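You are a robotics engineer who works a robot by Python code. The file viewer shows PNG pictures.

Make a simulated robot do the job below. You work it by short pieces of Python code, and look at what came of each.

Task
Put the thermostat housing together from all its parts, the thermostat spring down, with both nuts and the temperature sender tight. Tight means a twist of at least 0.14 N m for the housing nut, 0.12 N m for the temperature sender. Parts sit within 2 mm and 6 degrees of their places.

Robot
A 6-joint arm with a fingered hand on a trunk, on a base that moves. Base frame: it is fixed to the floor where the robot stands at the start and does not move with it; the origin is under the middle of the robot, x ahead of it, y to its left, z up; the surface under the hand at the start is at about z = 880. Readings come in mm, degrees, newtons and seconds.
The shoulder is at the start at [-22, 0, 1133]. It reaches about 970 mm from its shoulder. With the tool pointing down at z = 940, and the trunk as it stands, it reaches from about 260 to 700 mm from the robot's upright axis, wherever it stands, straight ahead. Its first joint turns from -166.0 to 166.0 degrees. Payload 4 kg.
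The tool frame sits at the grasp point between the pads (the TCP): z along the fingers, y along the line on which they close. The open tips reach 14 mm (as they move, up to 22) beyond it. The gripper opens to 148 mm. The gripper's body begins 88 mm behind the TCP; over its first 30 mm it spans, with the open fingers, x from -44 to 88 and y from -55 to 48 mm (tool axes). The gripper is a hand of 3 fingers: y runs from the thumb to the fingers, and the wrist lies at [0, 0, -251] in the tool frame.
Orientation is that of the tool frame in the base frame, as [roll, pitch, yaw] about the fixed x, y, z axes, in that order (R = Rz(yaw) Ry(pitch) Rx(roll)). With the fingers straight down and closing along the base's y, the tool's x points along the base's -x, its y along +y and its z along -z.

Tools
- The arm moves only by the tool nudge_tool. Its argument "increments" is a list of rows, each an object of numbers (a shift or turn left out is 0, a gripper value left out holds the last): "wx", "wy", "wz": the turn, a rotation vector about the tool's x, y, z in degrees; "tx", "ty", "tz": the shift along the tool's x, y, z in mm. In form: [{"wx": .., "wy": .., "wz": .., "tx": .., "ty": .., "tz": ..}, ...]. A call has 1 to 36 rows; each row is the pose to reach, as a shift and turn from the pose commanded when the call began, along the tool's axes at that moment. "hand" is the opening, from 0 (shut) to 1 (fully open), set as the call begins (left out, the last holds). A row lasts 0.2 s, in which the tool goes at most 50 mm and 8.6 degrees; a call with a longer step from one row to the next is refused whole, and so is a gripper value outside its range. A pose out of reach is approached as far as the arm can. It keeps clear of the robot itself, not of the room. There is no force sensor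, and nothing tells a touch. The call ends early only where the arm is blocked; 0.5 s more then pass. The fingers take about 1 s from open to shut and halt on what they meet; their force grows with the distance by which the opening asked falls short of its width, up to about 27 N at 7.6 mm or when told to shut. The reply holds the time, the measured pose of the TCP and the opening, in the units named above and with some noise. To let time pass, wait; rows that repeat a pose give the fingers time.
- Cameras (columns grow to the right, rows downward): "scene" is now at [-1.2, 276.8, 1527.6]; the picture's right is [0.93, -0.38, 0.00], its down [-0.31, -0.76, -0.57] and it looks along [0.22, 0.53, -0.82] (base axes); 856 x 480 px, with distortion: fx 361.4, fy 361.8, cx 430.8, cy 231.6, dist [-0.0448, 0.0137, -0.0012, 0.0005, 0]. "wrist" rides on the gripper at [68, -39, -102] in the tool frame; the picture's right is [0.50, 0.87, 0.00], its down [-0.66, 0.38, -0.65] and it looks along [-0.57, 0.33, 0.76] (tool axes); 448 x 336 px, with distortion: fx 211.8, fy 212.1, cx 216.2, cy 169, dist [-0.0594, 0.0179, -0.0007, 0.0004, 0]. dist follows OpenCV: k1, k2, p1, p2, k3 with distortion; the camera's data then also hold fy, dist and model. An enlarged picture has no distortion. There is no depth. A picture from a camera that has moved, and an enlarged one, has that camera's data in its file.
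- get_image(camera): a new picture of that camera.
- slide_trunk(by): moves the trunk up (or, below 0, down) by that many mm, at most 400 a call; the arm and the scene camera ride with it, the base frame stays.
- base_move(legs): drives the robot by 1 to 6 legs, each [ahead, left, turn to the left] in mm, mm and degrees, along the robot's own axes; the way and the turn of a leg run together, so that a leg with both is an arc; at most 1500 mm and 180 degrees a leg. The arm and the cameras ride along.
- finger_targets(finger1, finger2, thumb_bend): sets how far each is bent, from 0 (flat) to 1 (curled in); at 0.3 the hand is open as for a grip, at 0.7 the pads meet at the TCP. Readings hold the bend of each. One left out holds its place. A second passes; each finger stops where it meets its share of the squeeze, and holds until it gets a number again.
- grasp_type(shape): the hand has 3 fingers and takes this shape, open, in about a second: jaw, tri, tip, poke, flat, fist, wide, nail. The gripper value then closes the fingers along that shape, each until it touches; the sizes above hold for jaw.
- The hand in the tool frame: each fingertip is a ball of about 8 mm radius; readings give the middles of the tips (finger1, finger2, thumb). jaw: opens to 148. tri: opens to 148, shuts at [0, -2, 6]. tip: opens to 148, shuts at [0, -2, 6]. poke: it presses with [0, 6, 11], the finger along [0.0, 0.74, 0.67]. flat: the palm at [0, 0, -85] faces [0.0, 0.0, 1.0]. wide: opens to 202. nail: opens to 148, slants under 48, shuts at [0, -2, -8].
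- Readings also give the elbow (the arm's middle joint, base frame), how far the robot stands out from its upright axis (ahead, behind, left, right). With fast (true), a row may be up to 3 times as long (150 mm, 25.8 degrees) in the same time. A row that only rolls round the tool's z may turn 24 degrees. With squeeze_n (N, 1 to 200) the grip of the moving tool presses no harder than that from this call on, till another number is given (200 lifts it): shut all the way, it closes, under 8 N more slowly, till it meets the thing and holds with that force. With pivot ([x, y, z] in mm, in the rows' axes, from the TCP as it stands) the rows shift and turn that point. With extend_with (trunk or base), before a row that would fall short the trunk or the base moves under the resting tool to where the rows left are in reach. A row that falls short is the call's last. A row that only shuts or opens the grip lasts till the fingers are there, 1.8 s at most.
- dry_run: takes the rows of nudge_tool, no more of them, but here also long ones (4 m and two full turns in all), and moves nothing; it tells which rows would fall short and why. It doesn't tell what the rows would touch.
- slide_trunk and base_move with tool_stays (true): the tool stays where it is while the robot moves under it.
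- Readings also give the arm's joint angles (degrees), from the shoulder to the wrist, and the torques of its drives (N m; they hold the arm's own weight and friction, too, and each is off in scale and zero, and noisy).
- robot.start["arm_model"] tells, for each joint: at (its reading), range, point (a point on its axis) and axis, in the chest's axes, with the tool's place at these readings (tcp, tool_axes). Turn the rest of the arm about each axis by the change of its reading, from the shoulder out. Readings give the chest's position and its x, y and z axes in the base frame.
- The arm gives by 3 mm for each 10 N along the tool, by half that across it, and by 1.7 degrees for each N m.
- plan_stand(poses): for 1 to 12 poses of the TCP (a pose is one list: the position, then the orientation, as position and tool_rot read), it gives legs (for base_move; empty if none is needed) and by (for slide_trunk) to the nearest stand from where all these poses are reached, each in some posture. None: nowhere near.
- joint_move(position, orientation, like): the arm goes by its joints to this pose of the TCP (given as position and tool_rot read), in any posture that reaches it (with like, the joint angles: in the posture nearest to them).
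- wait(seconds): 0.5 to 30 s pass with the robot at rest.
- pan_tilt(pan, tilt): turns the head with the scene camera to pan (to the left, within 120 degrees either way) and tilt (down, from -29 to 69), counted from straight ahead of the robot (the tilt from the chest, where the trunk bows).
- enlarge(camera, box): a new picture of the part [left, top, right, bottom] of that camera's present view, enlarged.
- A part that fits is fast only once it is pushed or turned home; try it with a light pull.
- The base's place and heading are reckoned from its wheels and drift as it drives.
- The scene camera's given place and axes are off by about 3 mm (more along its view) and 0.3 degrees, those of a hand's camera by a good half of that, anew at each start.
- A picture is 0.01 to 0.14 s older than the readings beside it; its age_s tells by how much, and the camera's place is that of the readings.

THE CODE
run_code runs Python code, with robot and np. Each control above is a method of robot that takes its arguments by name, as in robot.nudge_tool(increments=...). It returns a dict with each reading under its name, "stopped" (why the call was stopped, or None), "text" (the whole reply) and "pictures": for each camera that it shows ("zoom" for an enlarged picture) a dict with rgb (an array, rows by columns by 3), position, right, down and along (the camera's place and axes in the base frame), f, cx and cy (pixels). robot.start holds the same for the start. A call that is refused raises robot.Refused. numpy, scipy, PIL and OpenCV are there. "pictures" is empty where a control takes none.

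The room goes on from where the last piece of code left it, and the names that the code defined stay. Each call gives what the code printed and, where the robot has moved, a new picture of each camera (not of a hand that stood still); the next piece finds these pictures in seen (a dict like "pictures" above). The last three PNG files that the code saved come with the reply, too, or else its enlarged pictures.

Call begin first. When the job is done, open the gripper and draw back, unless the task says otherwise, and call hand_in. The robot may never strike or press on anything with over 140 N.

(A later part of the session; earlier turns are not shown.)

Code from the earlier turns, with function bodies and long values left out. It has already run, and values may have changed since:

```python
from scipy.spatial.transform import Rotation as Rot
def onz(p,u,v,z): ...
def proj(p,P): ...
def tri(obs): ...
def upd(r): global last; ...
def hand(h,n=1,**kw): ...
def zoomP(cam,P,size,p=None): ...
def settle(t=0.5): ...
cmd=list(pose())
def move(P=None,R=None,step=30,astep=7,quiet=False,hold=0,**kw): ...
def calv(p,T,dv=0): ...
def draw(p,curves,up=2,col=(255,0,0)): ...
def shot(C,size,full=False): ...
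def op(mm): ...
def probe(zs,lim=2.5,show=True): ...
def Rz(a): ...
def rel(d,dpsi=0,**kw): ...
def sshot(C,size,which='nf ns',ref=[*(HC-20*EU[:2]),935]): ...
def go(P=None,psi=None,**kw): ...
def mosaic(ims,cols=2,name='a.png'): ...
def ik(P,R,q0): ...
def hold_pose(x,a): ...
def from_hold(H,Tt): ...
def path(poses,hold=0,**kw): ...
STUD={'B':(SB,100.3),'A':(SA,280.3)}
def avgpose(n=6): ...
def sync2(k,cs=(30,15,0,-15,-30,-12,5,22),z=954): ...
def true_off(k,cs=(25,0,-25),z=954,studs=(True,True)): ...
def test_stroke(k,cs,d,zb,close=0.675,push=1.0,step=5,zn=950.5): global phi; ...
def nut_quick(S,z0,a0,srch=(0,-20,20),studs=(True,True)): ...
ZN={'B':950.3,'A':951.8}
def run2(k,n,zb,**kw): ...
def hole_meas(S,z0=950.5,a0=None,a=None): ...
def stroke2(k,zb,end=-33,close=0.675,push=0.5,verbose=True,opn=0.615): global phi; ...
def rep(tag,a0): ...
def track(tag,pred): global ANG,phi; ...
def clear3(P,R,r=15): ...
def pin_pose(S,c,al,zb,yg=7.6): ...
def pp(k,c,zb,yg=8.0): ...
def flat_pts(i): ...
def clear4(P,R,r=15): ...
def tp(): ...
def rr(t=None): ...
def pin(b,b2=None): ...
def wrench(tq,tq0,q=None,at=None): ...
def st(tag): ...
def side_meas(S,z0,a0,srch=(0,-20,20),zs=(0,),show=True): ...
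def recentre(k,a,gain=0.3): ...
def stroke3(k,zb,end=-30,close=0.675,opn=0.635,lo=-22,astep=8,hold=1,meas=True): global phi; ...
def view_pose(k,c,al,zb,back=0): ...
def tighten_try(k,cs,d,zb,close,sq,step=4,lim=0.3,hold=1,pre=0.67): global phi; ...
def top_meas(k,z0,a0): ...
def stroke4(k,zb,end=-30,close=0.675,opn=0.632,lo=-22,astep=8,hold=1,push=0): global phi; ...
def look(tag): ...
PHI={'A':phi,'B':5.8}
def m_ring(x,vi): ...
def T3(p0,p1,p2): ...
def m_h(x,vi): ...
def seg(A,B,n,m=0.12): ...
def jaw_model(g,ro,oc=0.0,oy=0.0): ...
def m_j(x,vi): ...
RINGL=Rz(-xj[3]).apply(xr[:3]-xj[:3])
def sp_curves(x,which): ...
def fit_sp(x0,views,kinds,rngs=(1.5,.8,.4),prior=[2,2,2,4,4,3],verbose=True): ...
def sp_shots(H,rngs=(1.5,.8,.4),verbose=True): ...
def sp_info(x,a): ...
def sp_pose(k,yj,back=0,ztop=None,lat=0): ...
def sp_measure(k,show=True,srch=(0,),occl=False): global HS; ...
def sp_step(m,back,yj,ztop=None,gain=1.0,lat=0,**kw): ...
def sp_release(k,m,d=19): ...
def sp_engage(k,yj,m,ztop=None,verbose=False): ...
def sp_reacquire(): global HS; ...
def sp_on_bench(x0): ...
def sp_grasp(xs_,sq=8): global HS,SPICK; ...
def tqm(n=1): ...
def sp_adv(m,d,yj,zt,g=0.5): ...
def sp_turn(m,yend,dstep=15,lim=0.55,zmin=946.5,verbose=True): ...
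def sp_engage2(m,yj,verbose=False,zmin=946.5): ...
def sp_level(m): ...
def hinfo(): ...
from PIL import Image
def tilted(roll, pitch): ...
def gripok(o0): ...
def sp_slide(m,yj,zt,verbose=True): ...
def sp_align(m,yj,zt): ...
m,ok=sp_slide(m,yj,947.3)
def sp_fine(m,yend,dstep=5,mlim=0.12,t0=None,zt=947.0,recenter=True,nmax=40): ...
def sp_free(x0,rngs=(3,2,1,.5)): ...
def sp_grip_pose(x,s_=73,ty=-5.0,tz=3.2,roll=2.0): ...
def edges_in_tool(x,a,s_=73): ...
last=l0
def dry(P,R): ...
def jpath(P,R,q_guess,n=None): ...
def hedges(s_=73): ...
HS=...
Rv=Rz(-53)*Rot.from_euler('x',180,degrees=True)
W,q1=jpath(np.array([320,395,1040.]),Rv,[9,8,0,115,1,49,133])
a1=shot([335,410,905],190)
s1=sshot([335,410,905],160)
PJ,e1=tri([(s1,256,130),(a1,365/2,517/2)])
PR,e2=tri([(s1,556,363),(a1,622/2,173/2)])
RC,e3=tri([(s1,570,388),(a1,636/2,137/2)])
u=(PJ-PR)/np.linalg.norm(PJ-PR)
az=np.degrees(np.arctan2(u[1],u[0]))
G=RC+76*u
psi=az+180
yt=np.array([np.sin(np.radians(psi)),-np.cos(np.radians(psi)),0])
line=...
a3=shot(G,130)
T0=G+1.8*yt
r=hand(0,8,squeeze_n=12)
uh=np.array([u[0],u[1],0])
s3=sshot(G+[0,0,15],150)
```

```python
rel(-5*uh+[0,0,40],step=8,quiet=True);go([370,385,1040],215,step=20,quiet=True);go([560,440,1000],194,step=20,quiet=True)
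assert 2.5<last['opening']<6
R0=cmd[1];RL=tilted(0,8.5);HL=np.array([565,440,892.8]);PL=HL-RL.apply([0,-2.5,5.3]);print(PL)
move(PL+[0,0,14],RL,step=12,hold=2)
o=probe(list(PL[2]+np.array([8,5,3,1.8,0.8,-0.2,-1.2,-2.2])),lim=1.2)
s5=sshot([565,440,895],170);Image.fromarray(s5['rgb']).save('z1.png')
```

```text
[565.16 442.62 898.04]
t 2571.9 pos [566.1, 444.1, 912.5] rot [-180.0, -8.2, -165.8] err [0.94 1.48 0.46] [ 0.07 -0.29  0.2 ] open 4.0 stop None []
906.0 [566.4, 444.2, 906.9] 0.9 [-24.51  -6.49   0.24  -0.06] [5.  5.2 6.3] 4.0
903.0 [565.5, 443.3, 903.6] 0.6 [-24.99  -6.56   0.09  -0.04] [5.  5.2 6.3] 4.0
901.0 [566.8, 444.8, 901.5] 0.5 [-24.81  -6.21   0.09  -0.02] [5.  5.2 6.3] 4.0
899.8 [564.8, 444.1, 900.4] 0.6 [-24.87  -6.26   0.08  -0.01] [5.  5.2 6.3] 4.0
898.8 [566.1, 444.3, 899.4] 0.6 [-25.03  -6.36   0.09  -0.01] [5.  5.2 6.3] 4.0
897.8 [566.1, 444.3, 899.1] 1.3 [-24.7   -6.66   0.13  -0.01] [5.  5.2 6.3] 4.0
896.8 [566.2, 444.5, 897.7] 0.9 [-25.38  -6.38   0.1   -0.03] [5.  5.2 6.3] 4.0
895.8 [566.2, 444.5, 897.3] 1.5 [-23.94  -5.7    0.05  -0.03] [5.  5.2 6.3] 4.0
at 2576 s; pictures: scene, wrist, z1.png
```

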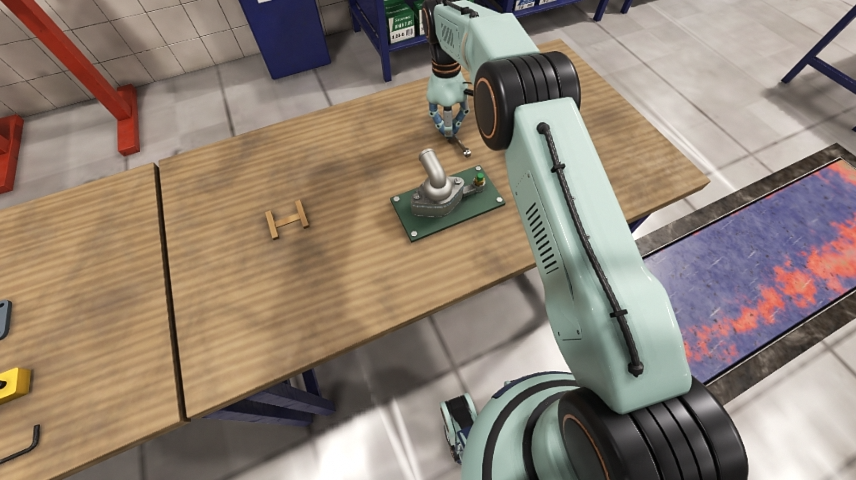

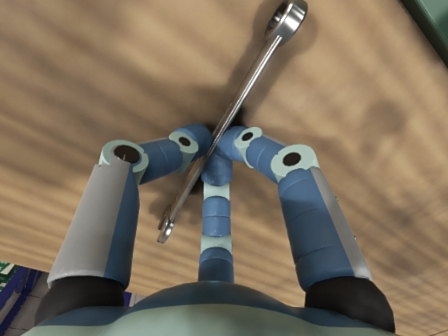

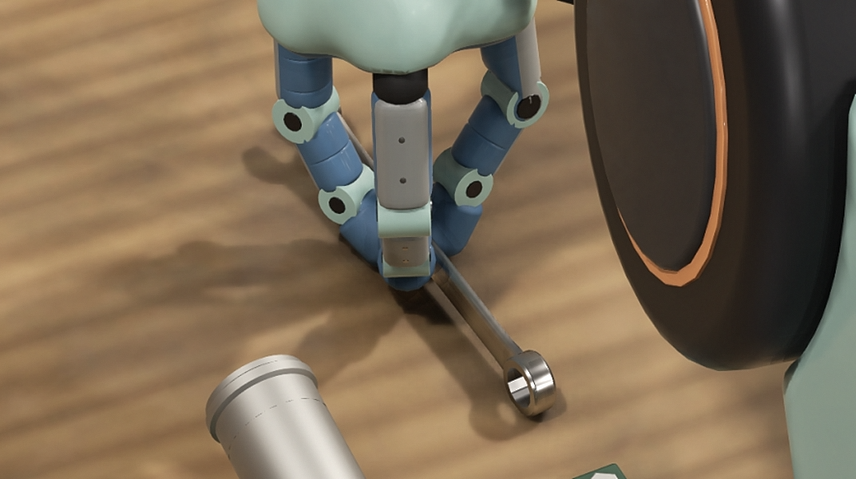

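```python
rel([0,0,1.2],quiet=True,hold=1)
for h in (12,20): hand(op(h),3)
rel([0,0,8],step=3,quiet=True);r=hand(op(34),4);print(np.round([cmd[0]+cmd[1].apply(t) for t in r['fingertips']],1))
ey=R0.apply([0,1,0]);ims=[shot([565,445,890],170)['rgb']]
rel(ey*11,step=3,quiet=True,hold=1)
for i in range(3):
    rel(ey*4.5,step=1.5,quiet=True,hold=2);print(last['joint torques'])
    ims.append(shot([565,445,890],170)['rgb'])
mosaic(ims)
```

```text
[[539.7 450.  903. ]
 [582.6 459.7 895.5]
 [569.7 418.6 899.5]]
[0.37, -24.81, 0.11, -5.92, -0.11, 0.14, -0.01]
[0.46, -23.93, 0.07, -6.34, -0.13, 0.16, -0.04]
[0.24, -24.13, 0.07, -6.13, -0.12, 0.14, -0.03]
at 2587 s; pictures: scene, wrist, a.png
```

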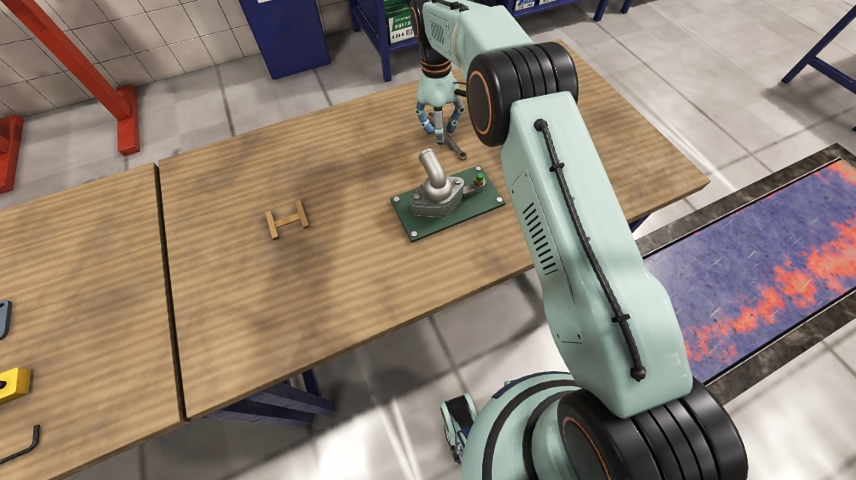

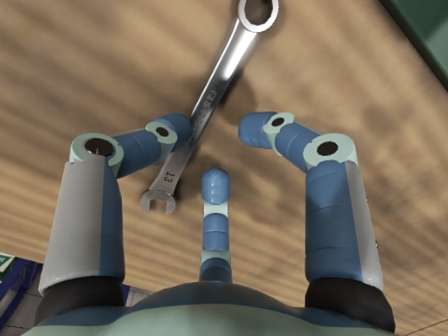

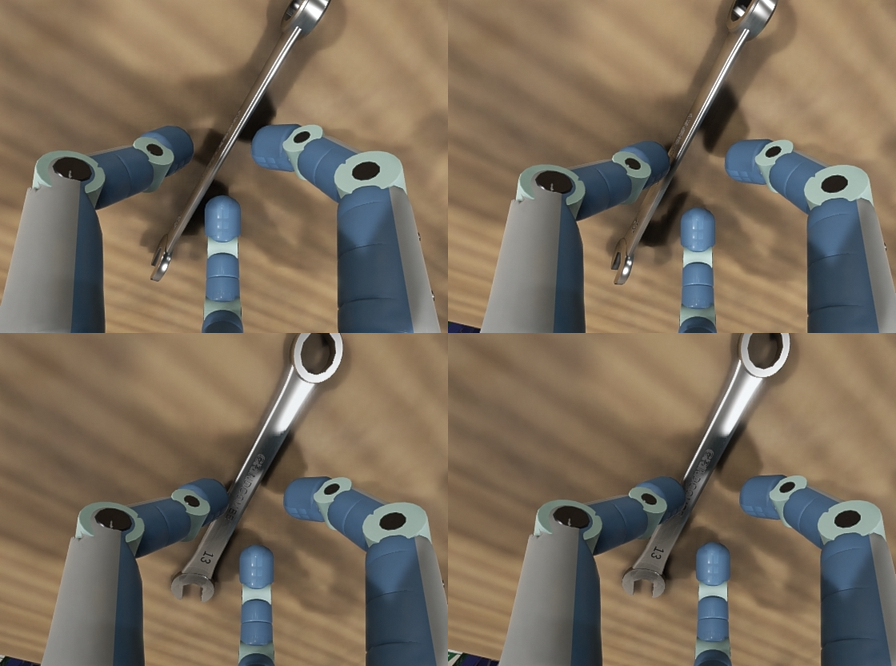

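```python
rel([0,0,35],step=8,quiet=True);go([565,453,945],194,step=10,quiet=True)
upd(robot.grasp_type(shape='nail'));hand(op(38),6,squeeze_n=9)
go([562,453,915],194,step=10,hold=2);settle()
aw=shot([562,452,885],200);Image.fromarray(aw['rgb']).resize((896,666)).save('z1.png')
js=np.array([638,471,885.3]);x0=np.r_[js,0,0,29.4]
print(proj(aw,[js,js+Rz(29.4).apply(RINGL)])*2)
```

```text
t 2594.6 pos [562.0, 453.5, 914.4] rot [-179.9, 0.2, -165.8] err [ 0.   0.5 -0.6] [-0.05 -0.22  0.2 ] open 38.1 stop None []
[[351.79 455.1 ]
 [609.7   72.66]]
at 2595 s; pictures: scene, wrist, z1.png
```

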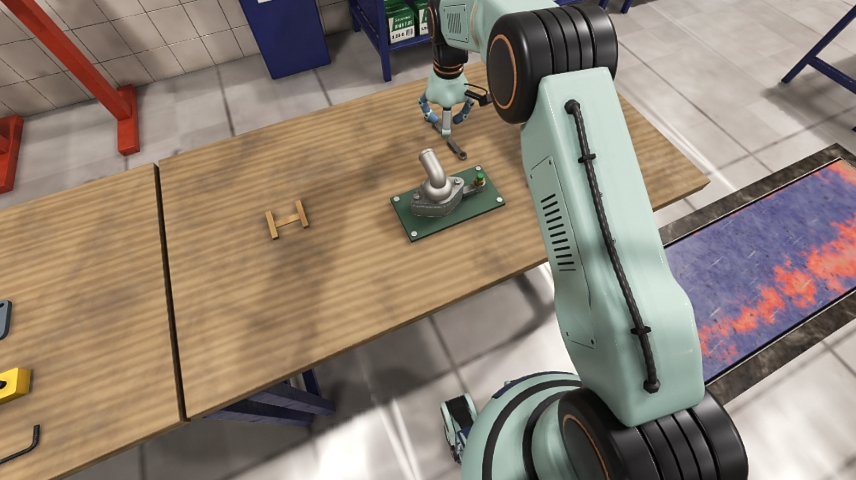

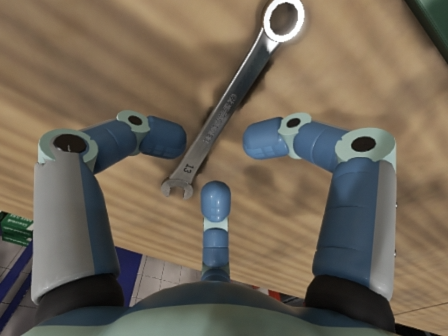

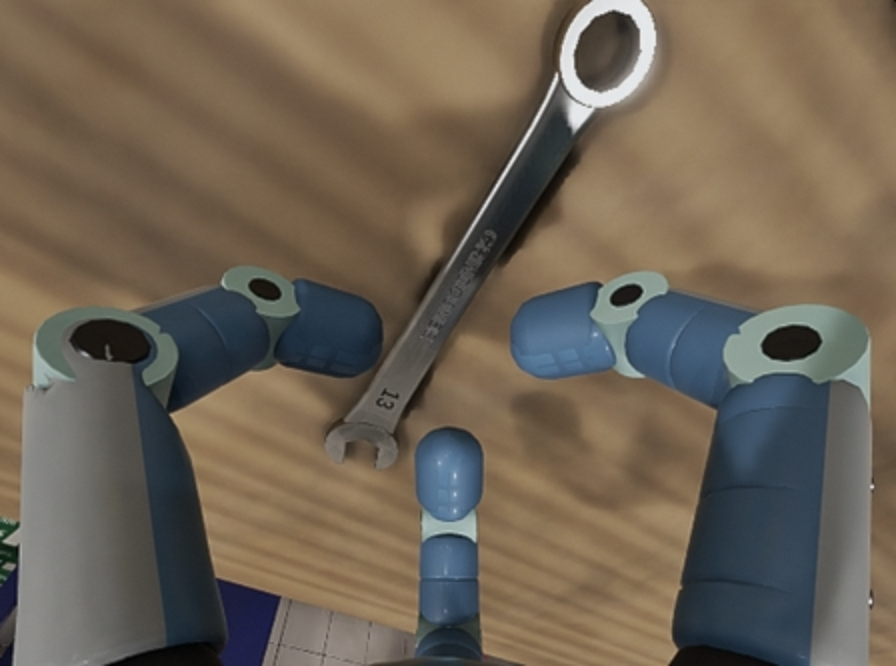

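```python
rc=onz(aw,607/2,50/2,889.3);js=onz(aw,362/2,447/2,885.3);hd=np.degrees(np.arctan2(*(js-rc)[[1,0]]));print(rc,js,np.linalg.norm(rc-js),hd)
R0j=Rz(hd+15.4);x0=np.r_[rc-R0j.apply(RINGL),R0j.as_rotvec(degrees=True)]
xs_,a,b=sp_on_bench(x0);print(xs_)
ims=[draw(a,sp_curves(xs_,'j')),draw(b,sp_curves(xs_,'r'))]
ims+=sp_grasp(xs_,sq=9);hinfo()
mosaic(ims)
```

```text
[490.1  430.76 889.3 ] [631.23 471.06 885.3 ] 146.82937143158296 15.935831075864257
fit [634.93 472.97 885.19   0.02  -0.11   0.19] n 96 med mm 0.06
[634.93 472.97 885.19  -0.01  -0.11  31.53]
884 [558.6, 457.0, 883.7] -0.3 [-23.34  -5.54  -0.12   0.  ] [-8.4 -8.7 -8. ] 38.1
882 [557.6, 457.5, 882.6] 0.6 [-23.15  -5.98  -0.08  -0.04] [-8.4 -8.7 -8. ] 38.1
881.2 [557.3, 456.9, 880.8] -0.4 [-23.24  -5.96  -0.1   -0.02] [-8.4 -8.7 -8. ] 38.1
880.4 [557.3, 457.2, 881.2] 0.8 [-23.25  -5.93  -0.09  -0.02] [-8.4 -8.7 -8. ] 38.1
879.6 [557.4, 457.1, 881.3] 1.7 [-23.42  -5.72  -0.04  -0.02] [-8.4 -8.7 -8. ] 38.1
878.8 [557.3, 457.1, 880.7] 1.9 [-22.58  -5.8   -0.08  -0.02] [-8.4 -8.7 -8. ] 38.3
878 [558.1, 457.2, 879.8] 1.8 [-21.37  -5.19  -0.06  -0.06] [-7.5 -8.4 -8. ] 38.2
10.1 [[7.2, 4.5, -7.5], [-7.2, 5.1, -7.7], [-0.1, -20.3, -8.5]]
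fit [635.06 472.39 892.35   5.27   1.35   0.34] n 120 med mm 0.028
jaw [635.06 472.39 892.35] rpy [ 5.  -1.7 31.9] | in tool [-78.6  -6.2  -3.2] [   5.1   -1.7 -164.3]
fit [635.06 472.41 892.33   0.06   0.     0.  ] n 119 med mm 0.028
jaw [635.06 472.41 892.33] rpy [ 5.1 -1.8 31.9] | in tool [-78.6   -6.18  -3.18] [   5.2   -1.8 -164.3]
hold [-78.6  -6.2  -3.2] [   5.2   -1.8 -164.3] [[7.2, 4.5, -7.5], [-7.2, 5.1, -7.7], [-0.1, -20.3, -8.5]] 8.9 2606.1
at 2606 s; pictures: scene, wrist, a.png
```

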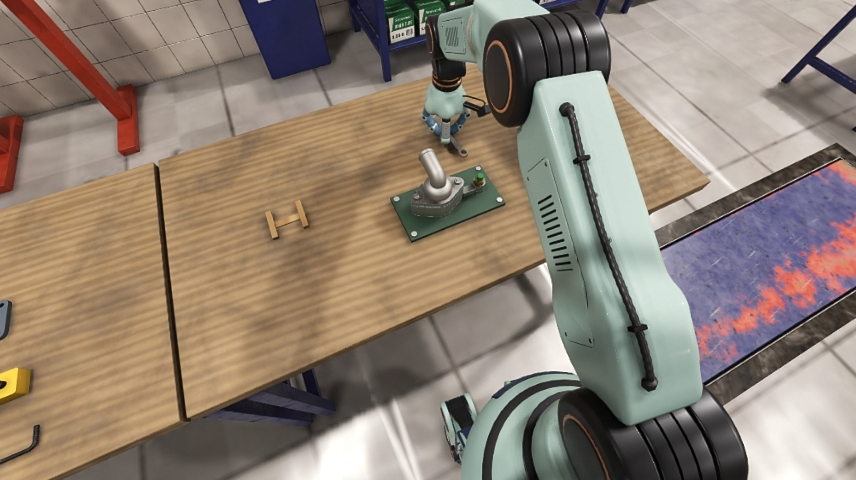

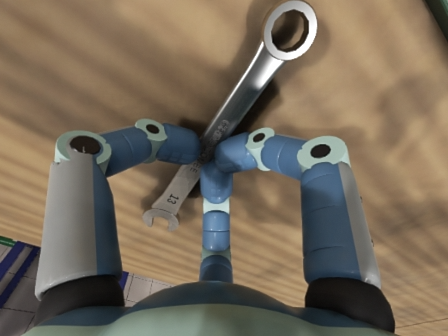

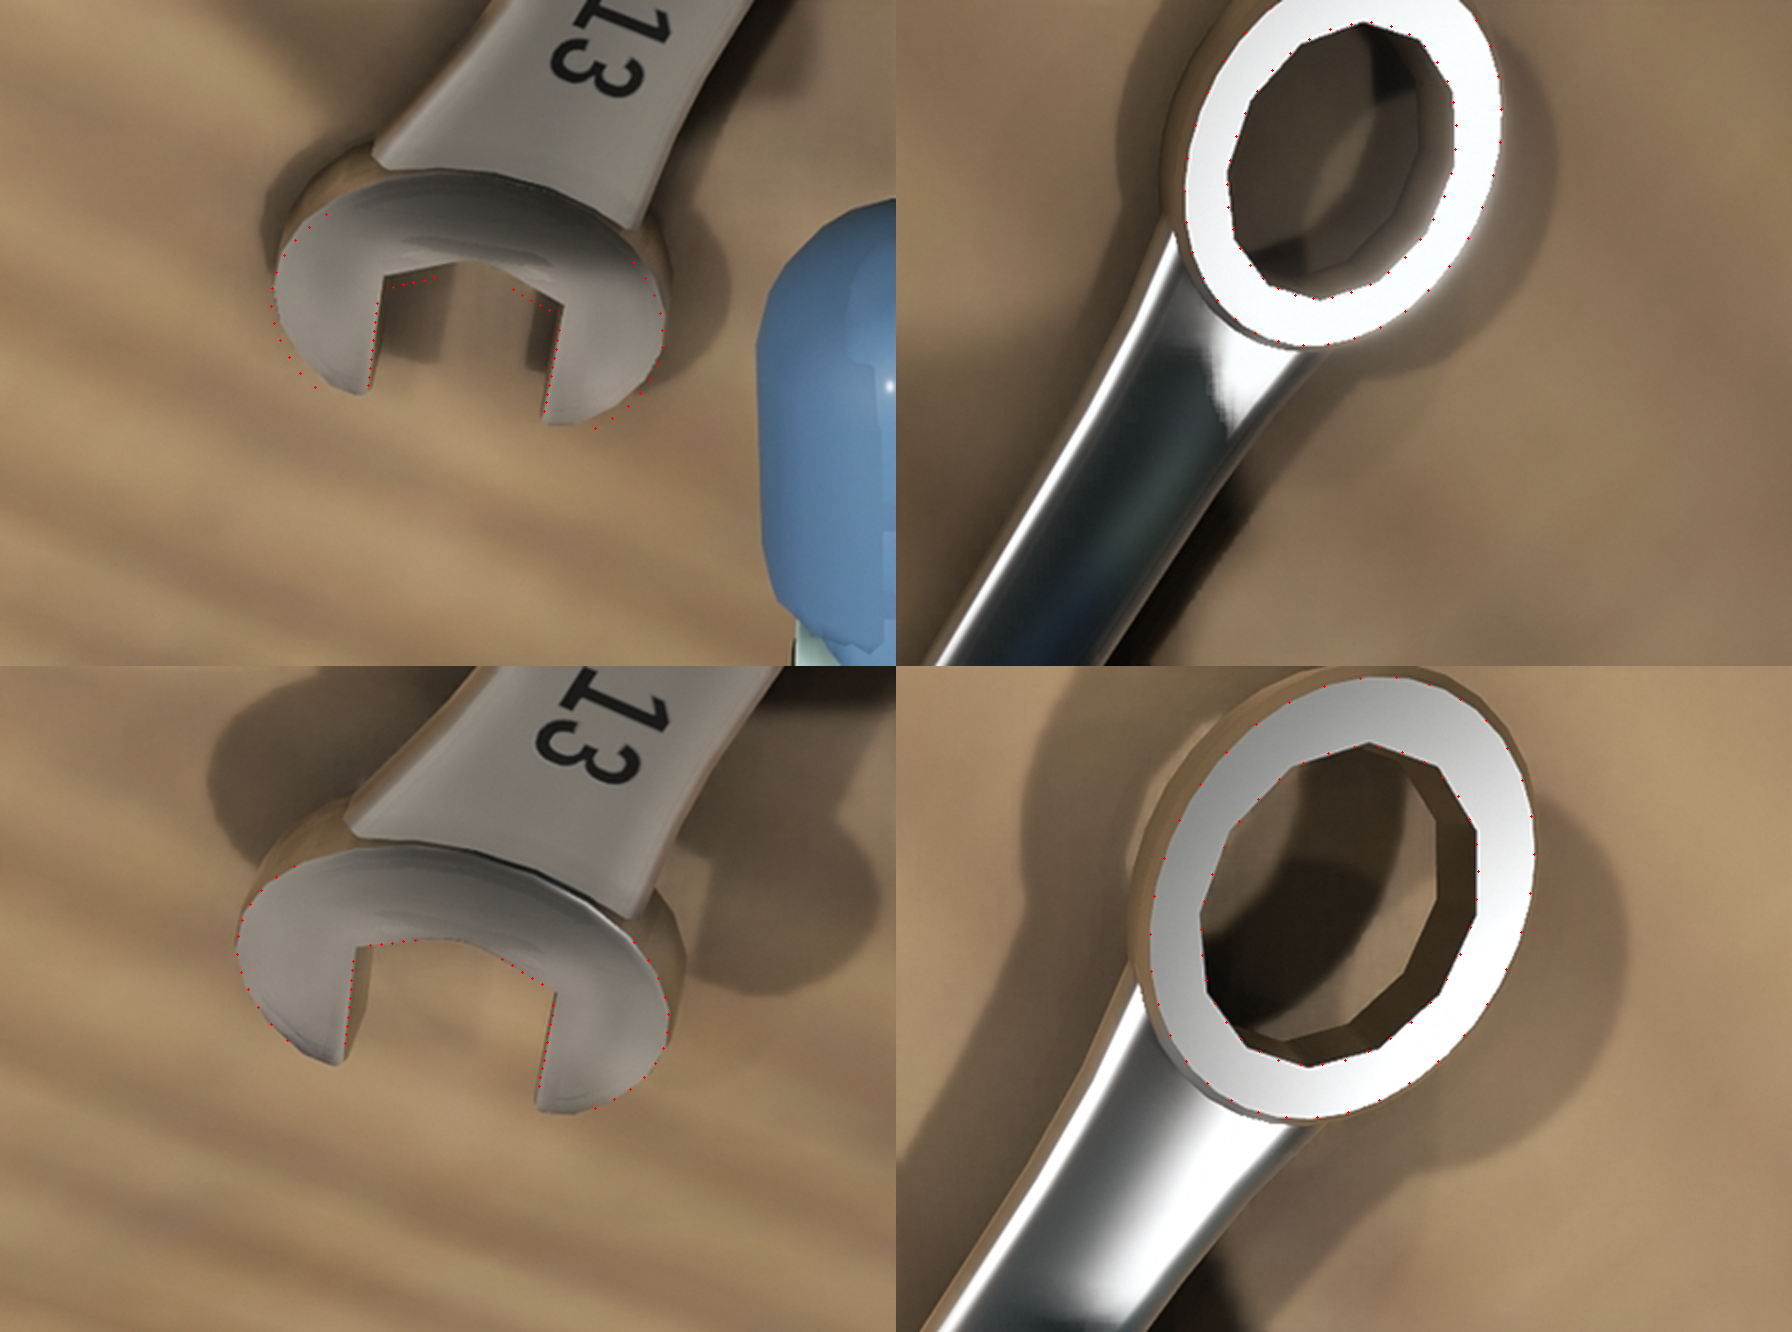

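```python
k='A';S=STUD[k][0];ZN[k]=946.9;PHI[k]=38
cmd[0]=cmd[0]+[0,0.5,1.0]
rel([-10,0,25],step=10,quiet=True);go([520,440,1040],step=25,quiet=True)
P,R=sp_pose('A',62,45);move([P[0],P[1],1040],R,step=25,quiet=True,hold=1)
x,a,b=sp_shots(HS,rngs=(2.5,1.2,.7,.4));HS=sp_info(x,a);assert last['opening']>7
P,R=sp_pose('A',62,45,ztop=948);move(P+[0,0,15],R,step=15,quiet=True);move(P,R,step=5,quiet=True)
P,R=sp_pose('A',67,22,ztop=948);move(P,R,step=5,hold=2)
m=sp_measure('A',srch=(0,-10,10));m2=sp_measure('A',srch=(0,-10,10));hinfo()
mosaic([m['im']])
```

```text
fit [ 357.08  440.17 1042.66    0.73    0.54   -0.07] n 105 med mm 0.04
jaw [ 357.08  440.17 1042.66] rpy [ 0.7 -0.2 62.1] | in tool [-78.65  -6.44  -3.42] [   6.    -2.1 -164.4]
t 2615.7 pos [316.1, 401.9, 943.5] rot [-173.7, -0.2, -128.6] err [ 0.09 -0.7  -1.  ] [ 0.24 -0.09  0.11] open 9.0 stop None []
jaw along,lat,z [-23.05  -1.08 947.55] rpy [ 0.7 -0.5 67. ] | nut 34.8 947.01 mis 2.1 sc 23 44 dv [ 0.44 -0.07  0.01] hold [-78.7  -6.6  -3.6]
jaw along,lat,z [-23.05  -1.11 947.57] rpy [ 0.7 -0.5 67. ] | nut 34.8 947.04 mis 2.2 sc 23 43 dv [ 0.45 -0.08  0.01] hold [-78.6  -6.6  -3.6]
hold [-78.6  -6.6  -3.6] [   6.6   -2.5 -164.5] [[7.2, 4.5, -7.5], [-7.2, 5.1, -7.7], [0.2, -18.7, -7.3]] 9.0 2615.7
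at 2616 s; pictures: scene, wrist, a.png
```

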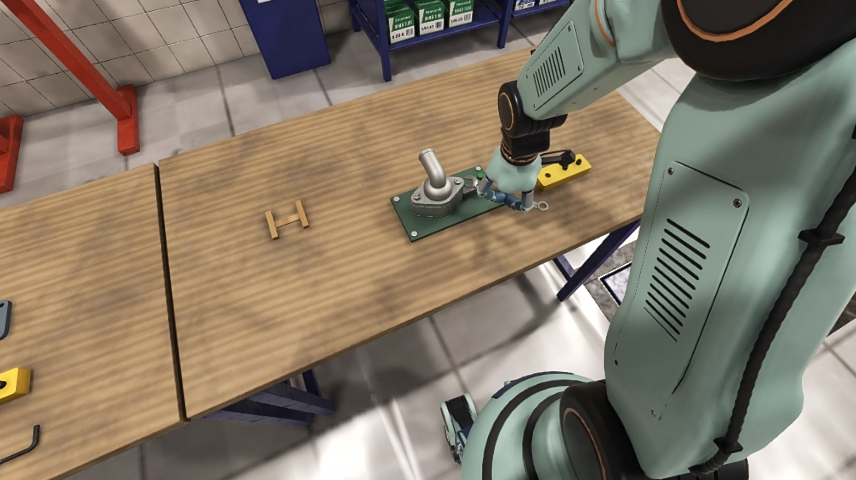

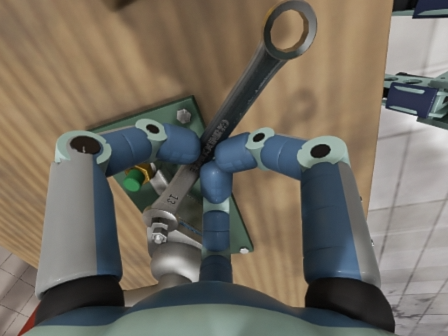

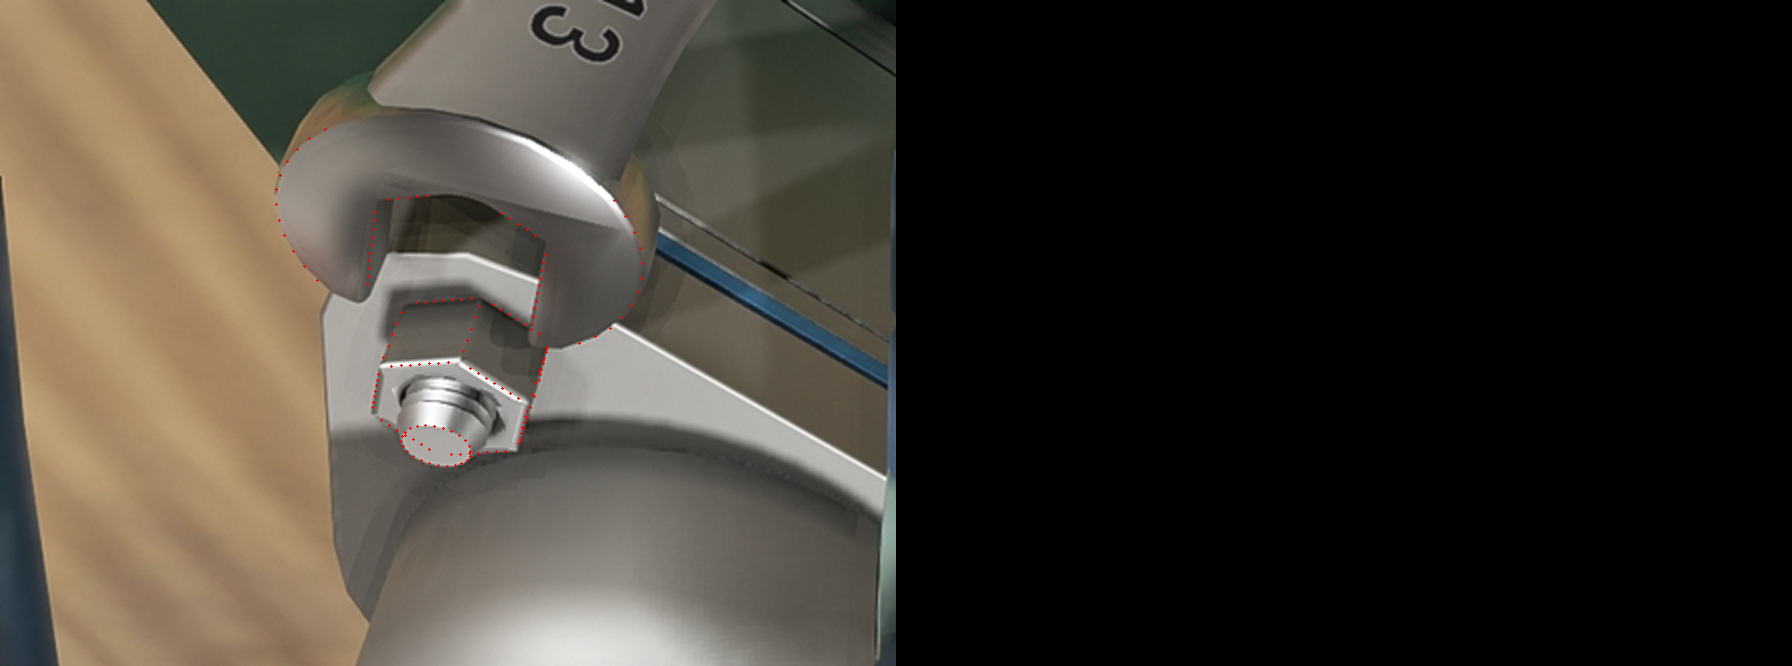

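```python
def sp_drop(m,yj,zend=947.2,back=2.0):
    o0=last['opening']
    sp_step(m,-m['rl'][0],yj,955.5,step=5);
    rel(Rz(yj).apply([-m['rl'][0]-back,0,0]),step=7,quiet=True,hold=2);m=sp_measure(k);h0=HS[0].copy();t0=np.array(last['joint torques'])
    for it in range(16):
        al,lat,z=m['rl']
        if z<zend+0.6: return m,True
        dz=-min(1.6 if z>954 or z<951 else 1.0,z-zend)
        if 952.2<z<953.8 and abs(lat)>0.25: dz=0
        g=0.6 if z>951.5 else 0.2
        rel(Rz(yj).apply([np.clip((-back-al)*0.5,-.8,.8),np.clip(-lat*g,-.6,.6),dz]),quiet=True,hold=2);gripok(o0);dt=np.array(last['joint torques'])-t0
        m=sp_measure(k,show=False)
        print(m['rl'].round(2),'nut',round(m['ang'],1),'rpy',m['e'].round(1),'dt',dt[[4,5,6]].round(2),'hold',(HS[0]-h0).round(1),m['sc'][0].round(),m['sc'][1],last['opening'])
        if HS[0][2]-h0[2]<-1.8 or np.hypot(dt[4],dt[5])>0.5: print('held up');return m,False
    return m,False
PHI[k]=34.8;sp_level(m2);m=sp_measure(k)
yj=64.8
m,ok=sp_drop(m,yj);print(ok);hinfo()
mosaic([m['im']])
```

```text
jaw along,lat,z [-22.1   -1.19 947.62] rpy [-0.3  0.1 66.9] | nut 34.4 946.98 mis 2.6 sc 24 29 dv [0.26 0.26 0.1 ] hold [-78.7  -6.7  -3.6]
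jaw along,lat,z [ -2.24   0.1  956.03] rpy [-0.4  0.2 65.1] | nut 40.9 946.82 mis -5.8 sc 17 6 dv [ 0.75 -0.03  0.06] hold [-78.6  -6.6  -3.6]
[ -1.87  -0.07 954.01] nut 36.3 rpy [-0.4  0.2 65.2] dt [-0.09  0.11  0.05] hold [ 0. -0.  0.] 24.0 8 9.0
[ -1.87   0.73 952.43] nut 42.1 rpy [-0.5  0.2 65.2] dt [-0.14  0.02  0.08] hold [ 0. -0.  0.] 24.0 8 9.0
[ -1.97   0.74 952.32] nut 33.0 rpy [-0.5  0.2 65.2] dt [-0.1   0.11  0.05] hold [ 0. -0. -0.] 24.0 7 9.0
[ -1.2   -0.28 951.35] nut 35.2 rpy [ 0.6  0.9 65.7] dt [-0.14  0.08  0.07] hold [-0.1  0.1  0.3] 23.0 9 7.7
Traceback (most recent call last):
  File "code220", line 18, in <module>
    m,ok=sp_drop(m,yj);print(ok);hinfo()
         ~~~~~~~^^^^^^
  File "code220", line 11, in sp_drop
    rel(Rz(yj).apply([np.clip((-back-al)*0.5,-.8,.8),np.clip(-lat*g,-.6,.6),dz]),quiet=True,hold=2);gripok(o0);dt=np.array(last['joint torques'])-t0
                                                                                                    ~~~~~~^^^^
  File "code200", line 1, in gripok
    def gripok(o0): assert abs(last['opening']-o0)<2.0,('grip changed',last['opening'])
                           ^^^^^^^^^^^^^^^^^^^^^^^^^^^
AssertionError: ('grip changed', 3.4)
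at 2622 s; pictures: scene, wrist, 4865_zoom.png, 4866_zoom.png, 4867_zoom.png
```

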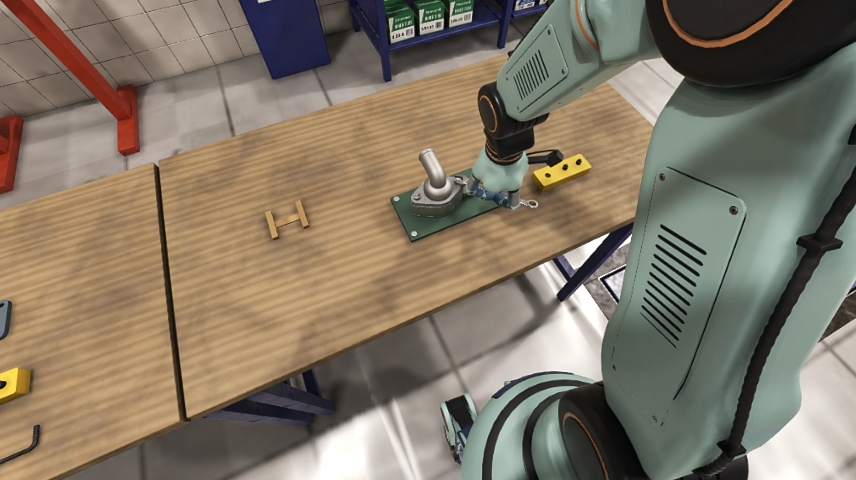

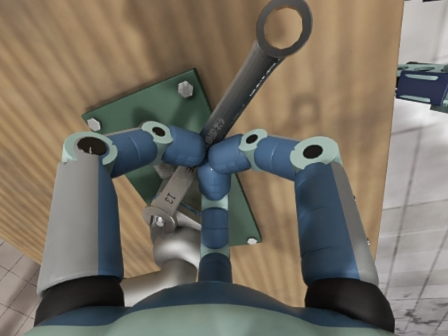

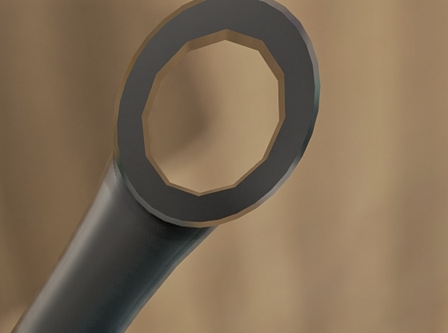

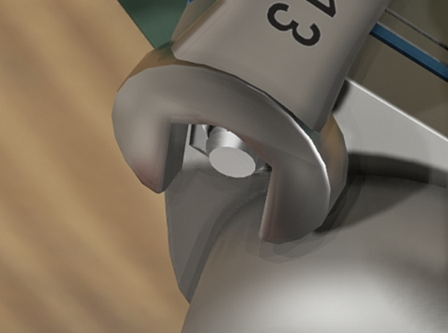

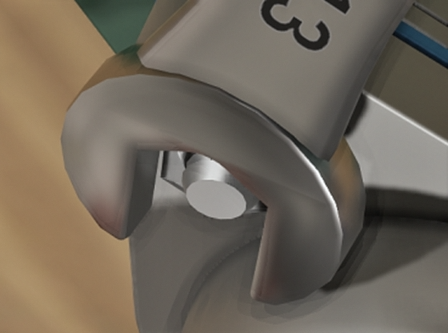

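```python
hinfo();print(last['joint torques'])
x0=from_hold(HS,cmd);best=None
a=shot(x0[:3],46);x0=from_hold(HS,a['T']);R0j=Rot.from_rotvec(x0[3:],degrees=True)
b=calv(zoomP('wrist',x0[:3]+R0j.apply(RINGL),46,a['full']),a['T']);c=shot(cmd[0]+cmd[1].apply([0,-5,-3]),44)
s7=sshot([345,435,945],150)
mosaic([draw(a,sp_curves(x0,'j')),draw(b,sp_curves(x0,'r')),c['rgb'],s7['rgb']])
```

```text
hold [-78.7  -6.5  -3.3] [   7.5   -1.8 -163.8] [[3.8, 2.3, -9.3], [-3.9, 2.4, -9.1], [-0.3, -15.5, -8.1]] 3.4 2622.5
[0.57, -13.77, 0.18, -4.23, -0.13, -0.17, -0.01]
at 2622 s; pictures: a.png
```

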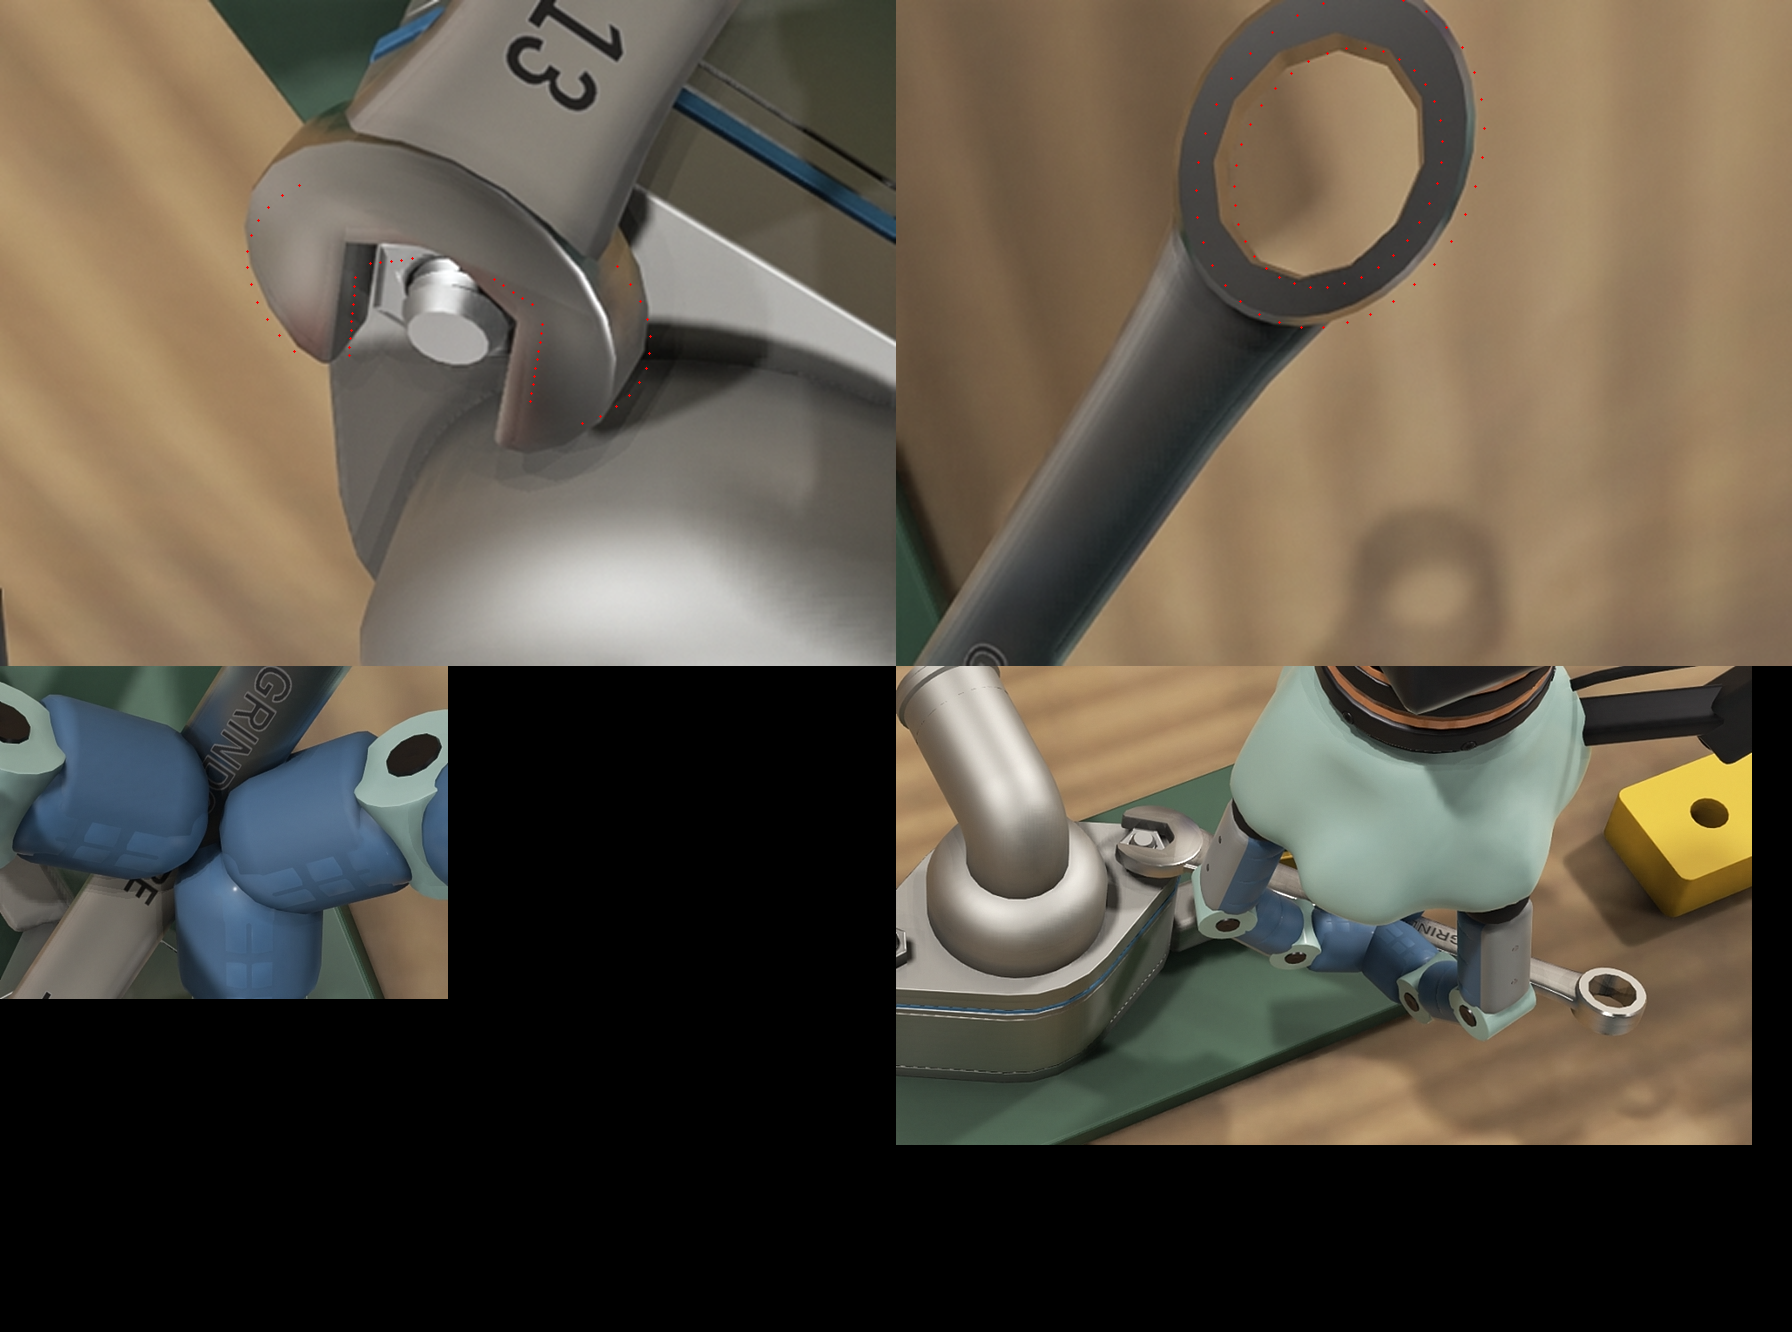

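```python
res_=[]
for dr in (8,14,20):
    xx=x0.copy();Rn=R0j*Rz(-15.4)*Rot.from_euler('x',dr,degrees=True)*Rz(15.4);xx[3:]=Rn.as_rotvec(degrees=True);xx[:3]+=[0.6,-0.4,0.5]
    xx=fit_sp(xx,[a,b],'jr',rngs=(2.5,1.5,1,.5),prior=[2,2,2,5,5,3]);res_.append(xx);sp_info(xx,a)
x=res_[1]
mosaic([draw(a,sp_curves(x,'j')),draw(b,sp_curves(x,'r'))]);print(edges_in_tool(x,a,78))
```

```text
fit [379.28 477.72 951.01   2.95   3.03  -0.34] n 106 med mm 0.032
jaw [379.28 477.72 951.01] rpy [12.3 -2.7 65. ] | in tool [-78.86  -8.1   -3.38] [  19.3   -5.2 -164.9]
fit [379.28 477.72 951.01  -0.87  -1.55  -0.26] n 106 med mm 0.033
jaw [379.28 477.72 951.01] rpy [12.3 -2.7 65. ] | in tool [-78.86  -8.1   -3.38] [  19.3   -5.3 -164.9]
fit [379.28 477.72 951.01  -4.69  -6.13  -0.18] n 106 med mm 0.034
jaw [379.28 477.72 951.01] rpy [12.4 -2.7 65. ] | in tool [-78.86  -8.1   -3.38] [  19.4   -5.3 -164.9]
[array([ -0.9, -14. ,   0.1]), array([-0.8, -2.7, -4. ])]
at 2622 s; pictures: a.png
```

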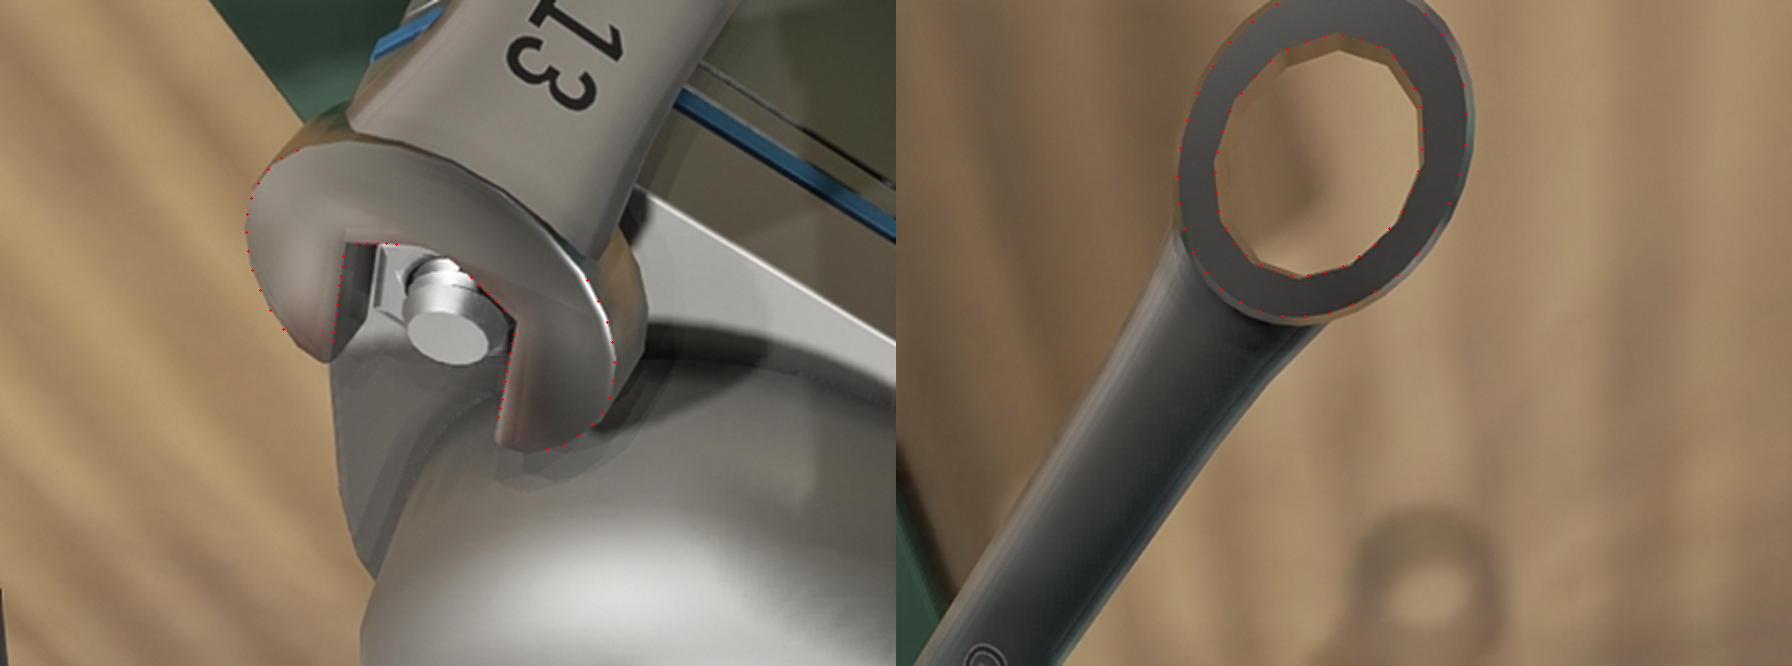

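```python
HS=hold_pose(x,a)
Jt=np.array([346,437,897.5]);Rjt=Rz(50)*Rot.from_euler('y',-3.2,degrees=True)*Rot.from_euler('x',12,degrees=True)*Rz(15.4)
Rt=Rjt*HS[1].inv();Pt=Jt-Rt.apply(HS[0]);print(Pt,Rt.as_euler('xyz',degrees=True),ik(Pt,Rt,last['joint angles'])[0].round(1))
P0,R0=cmd[0].copy(),cmd[1];ej=Rz(65).apply([1,0,0]);W=[(P0+[0,0,1.5],R0),(P0+[0,0,3]-1*ej,R0)]
for d in (5,11,18,26): W.append((P0+[0,0,3]-d*ej,R0))
Pa=W[-1][0];Pb=Pt+[0,0,40];rv=(Rt*R0.inv()).as_rotvec()
for t in (.25,.5,.75,1): W.append((Pa+(Pb-Pa)*t,Rot.from_rotvec(rv*t)*R0))
for dz in (30,20,12,7): W.append((Pt+[0,0,dz],Rt))
r=path(W,hold=1);print(r['opening'],r['fingertips'],r['position'],r['joint angles'])
s7=sshot([305,385,895],170);Image.fromarray(s7['rgb']).save('z1.png')
```

```text
[289.21 382.32 888.58] [-172.04    3.24 -130.59] [  10.5   20.4    0.   132.7   -0.    11.4 -149. ]
0.7 [[4.0, 0.7, -8.3], [-4.3, 0.7, -7.9], [0.4, -12.4, -8.5]] [290.5, 382.4, 894.3] [10.4, 19.4, 0.0, 133.1, -0.5, 11.8, -148.5]
at 2626 s; pictures: scene, wrist, z1.png
```

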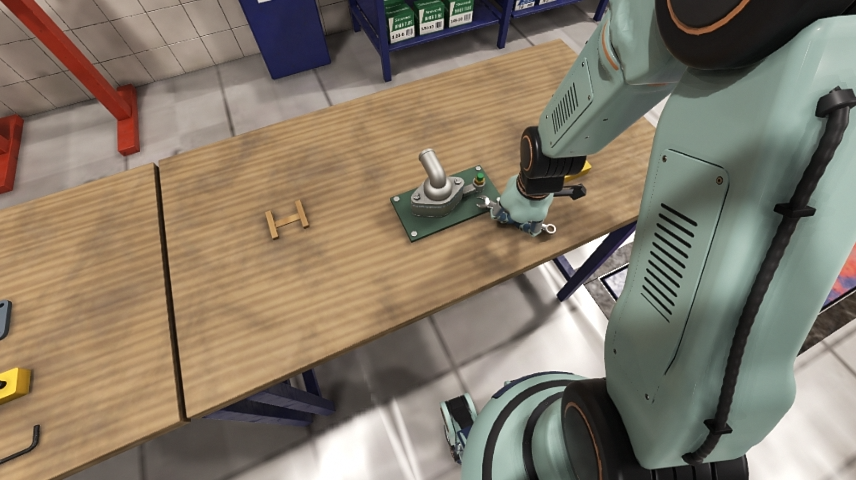

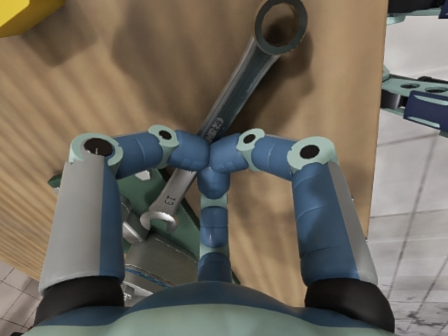

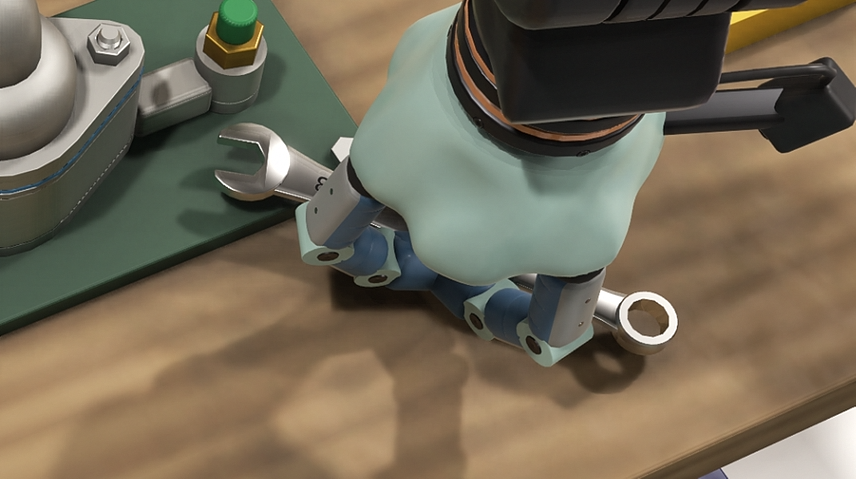

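```python
for rg in ((4,2.5,1.5,.7),(2,1,.5)):
    x,a,b=sp_shots(HS,rngs=rg);HS=sp_info(x,a)
print(edges_in_tool(x,a,78),last['fingertips'],last['bend'],last['joint torques'])
c=shot(cmd[0]+cmd[1].apply([0,-5,-3]),44)
mosaic([draw(a,sp_curves(x,'j')),draw(b,sp_curves(x,'r')),c['rgb']])
```

```text
fit [345.3  437.32 905.76  -8.43 -12.37   0.18] n 103 med mm 0.042
jaw [345.3  437.32 905.76] rpy [-4.3 -3.5 66.7] | in tool [-78.92  -7.31  -5.51] [   4.5   -2.8 -163.1]
fit [345.31 437.31 905.71  -0.22  -0.18  -0.02] n 105 med mm 0.04
jaw [345.31 437.31 905.71] rpy [-4.6 -3.4 66.7] | in tool [-78.92  -7.31  -5.47] [   4.3   -2.7 -163. ]
[array([ -1.2, -15.3,  -1.5]), array([-0.8, -3.4, -2.5])] [[4.0, 0.7, -8.3], [-4.3, 0.7, -7.9], [0.4, -12.4, -8.5]] [0.76, 0.76, 0.61] [0.87, -13.01, -0.12, -3.02, -0.09, -0.37, -0.03]
at 2626 s; pictures: a.png
```

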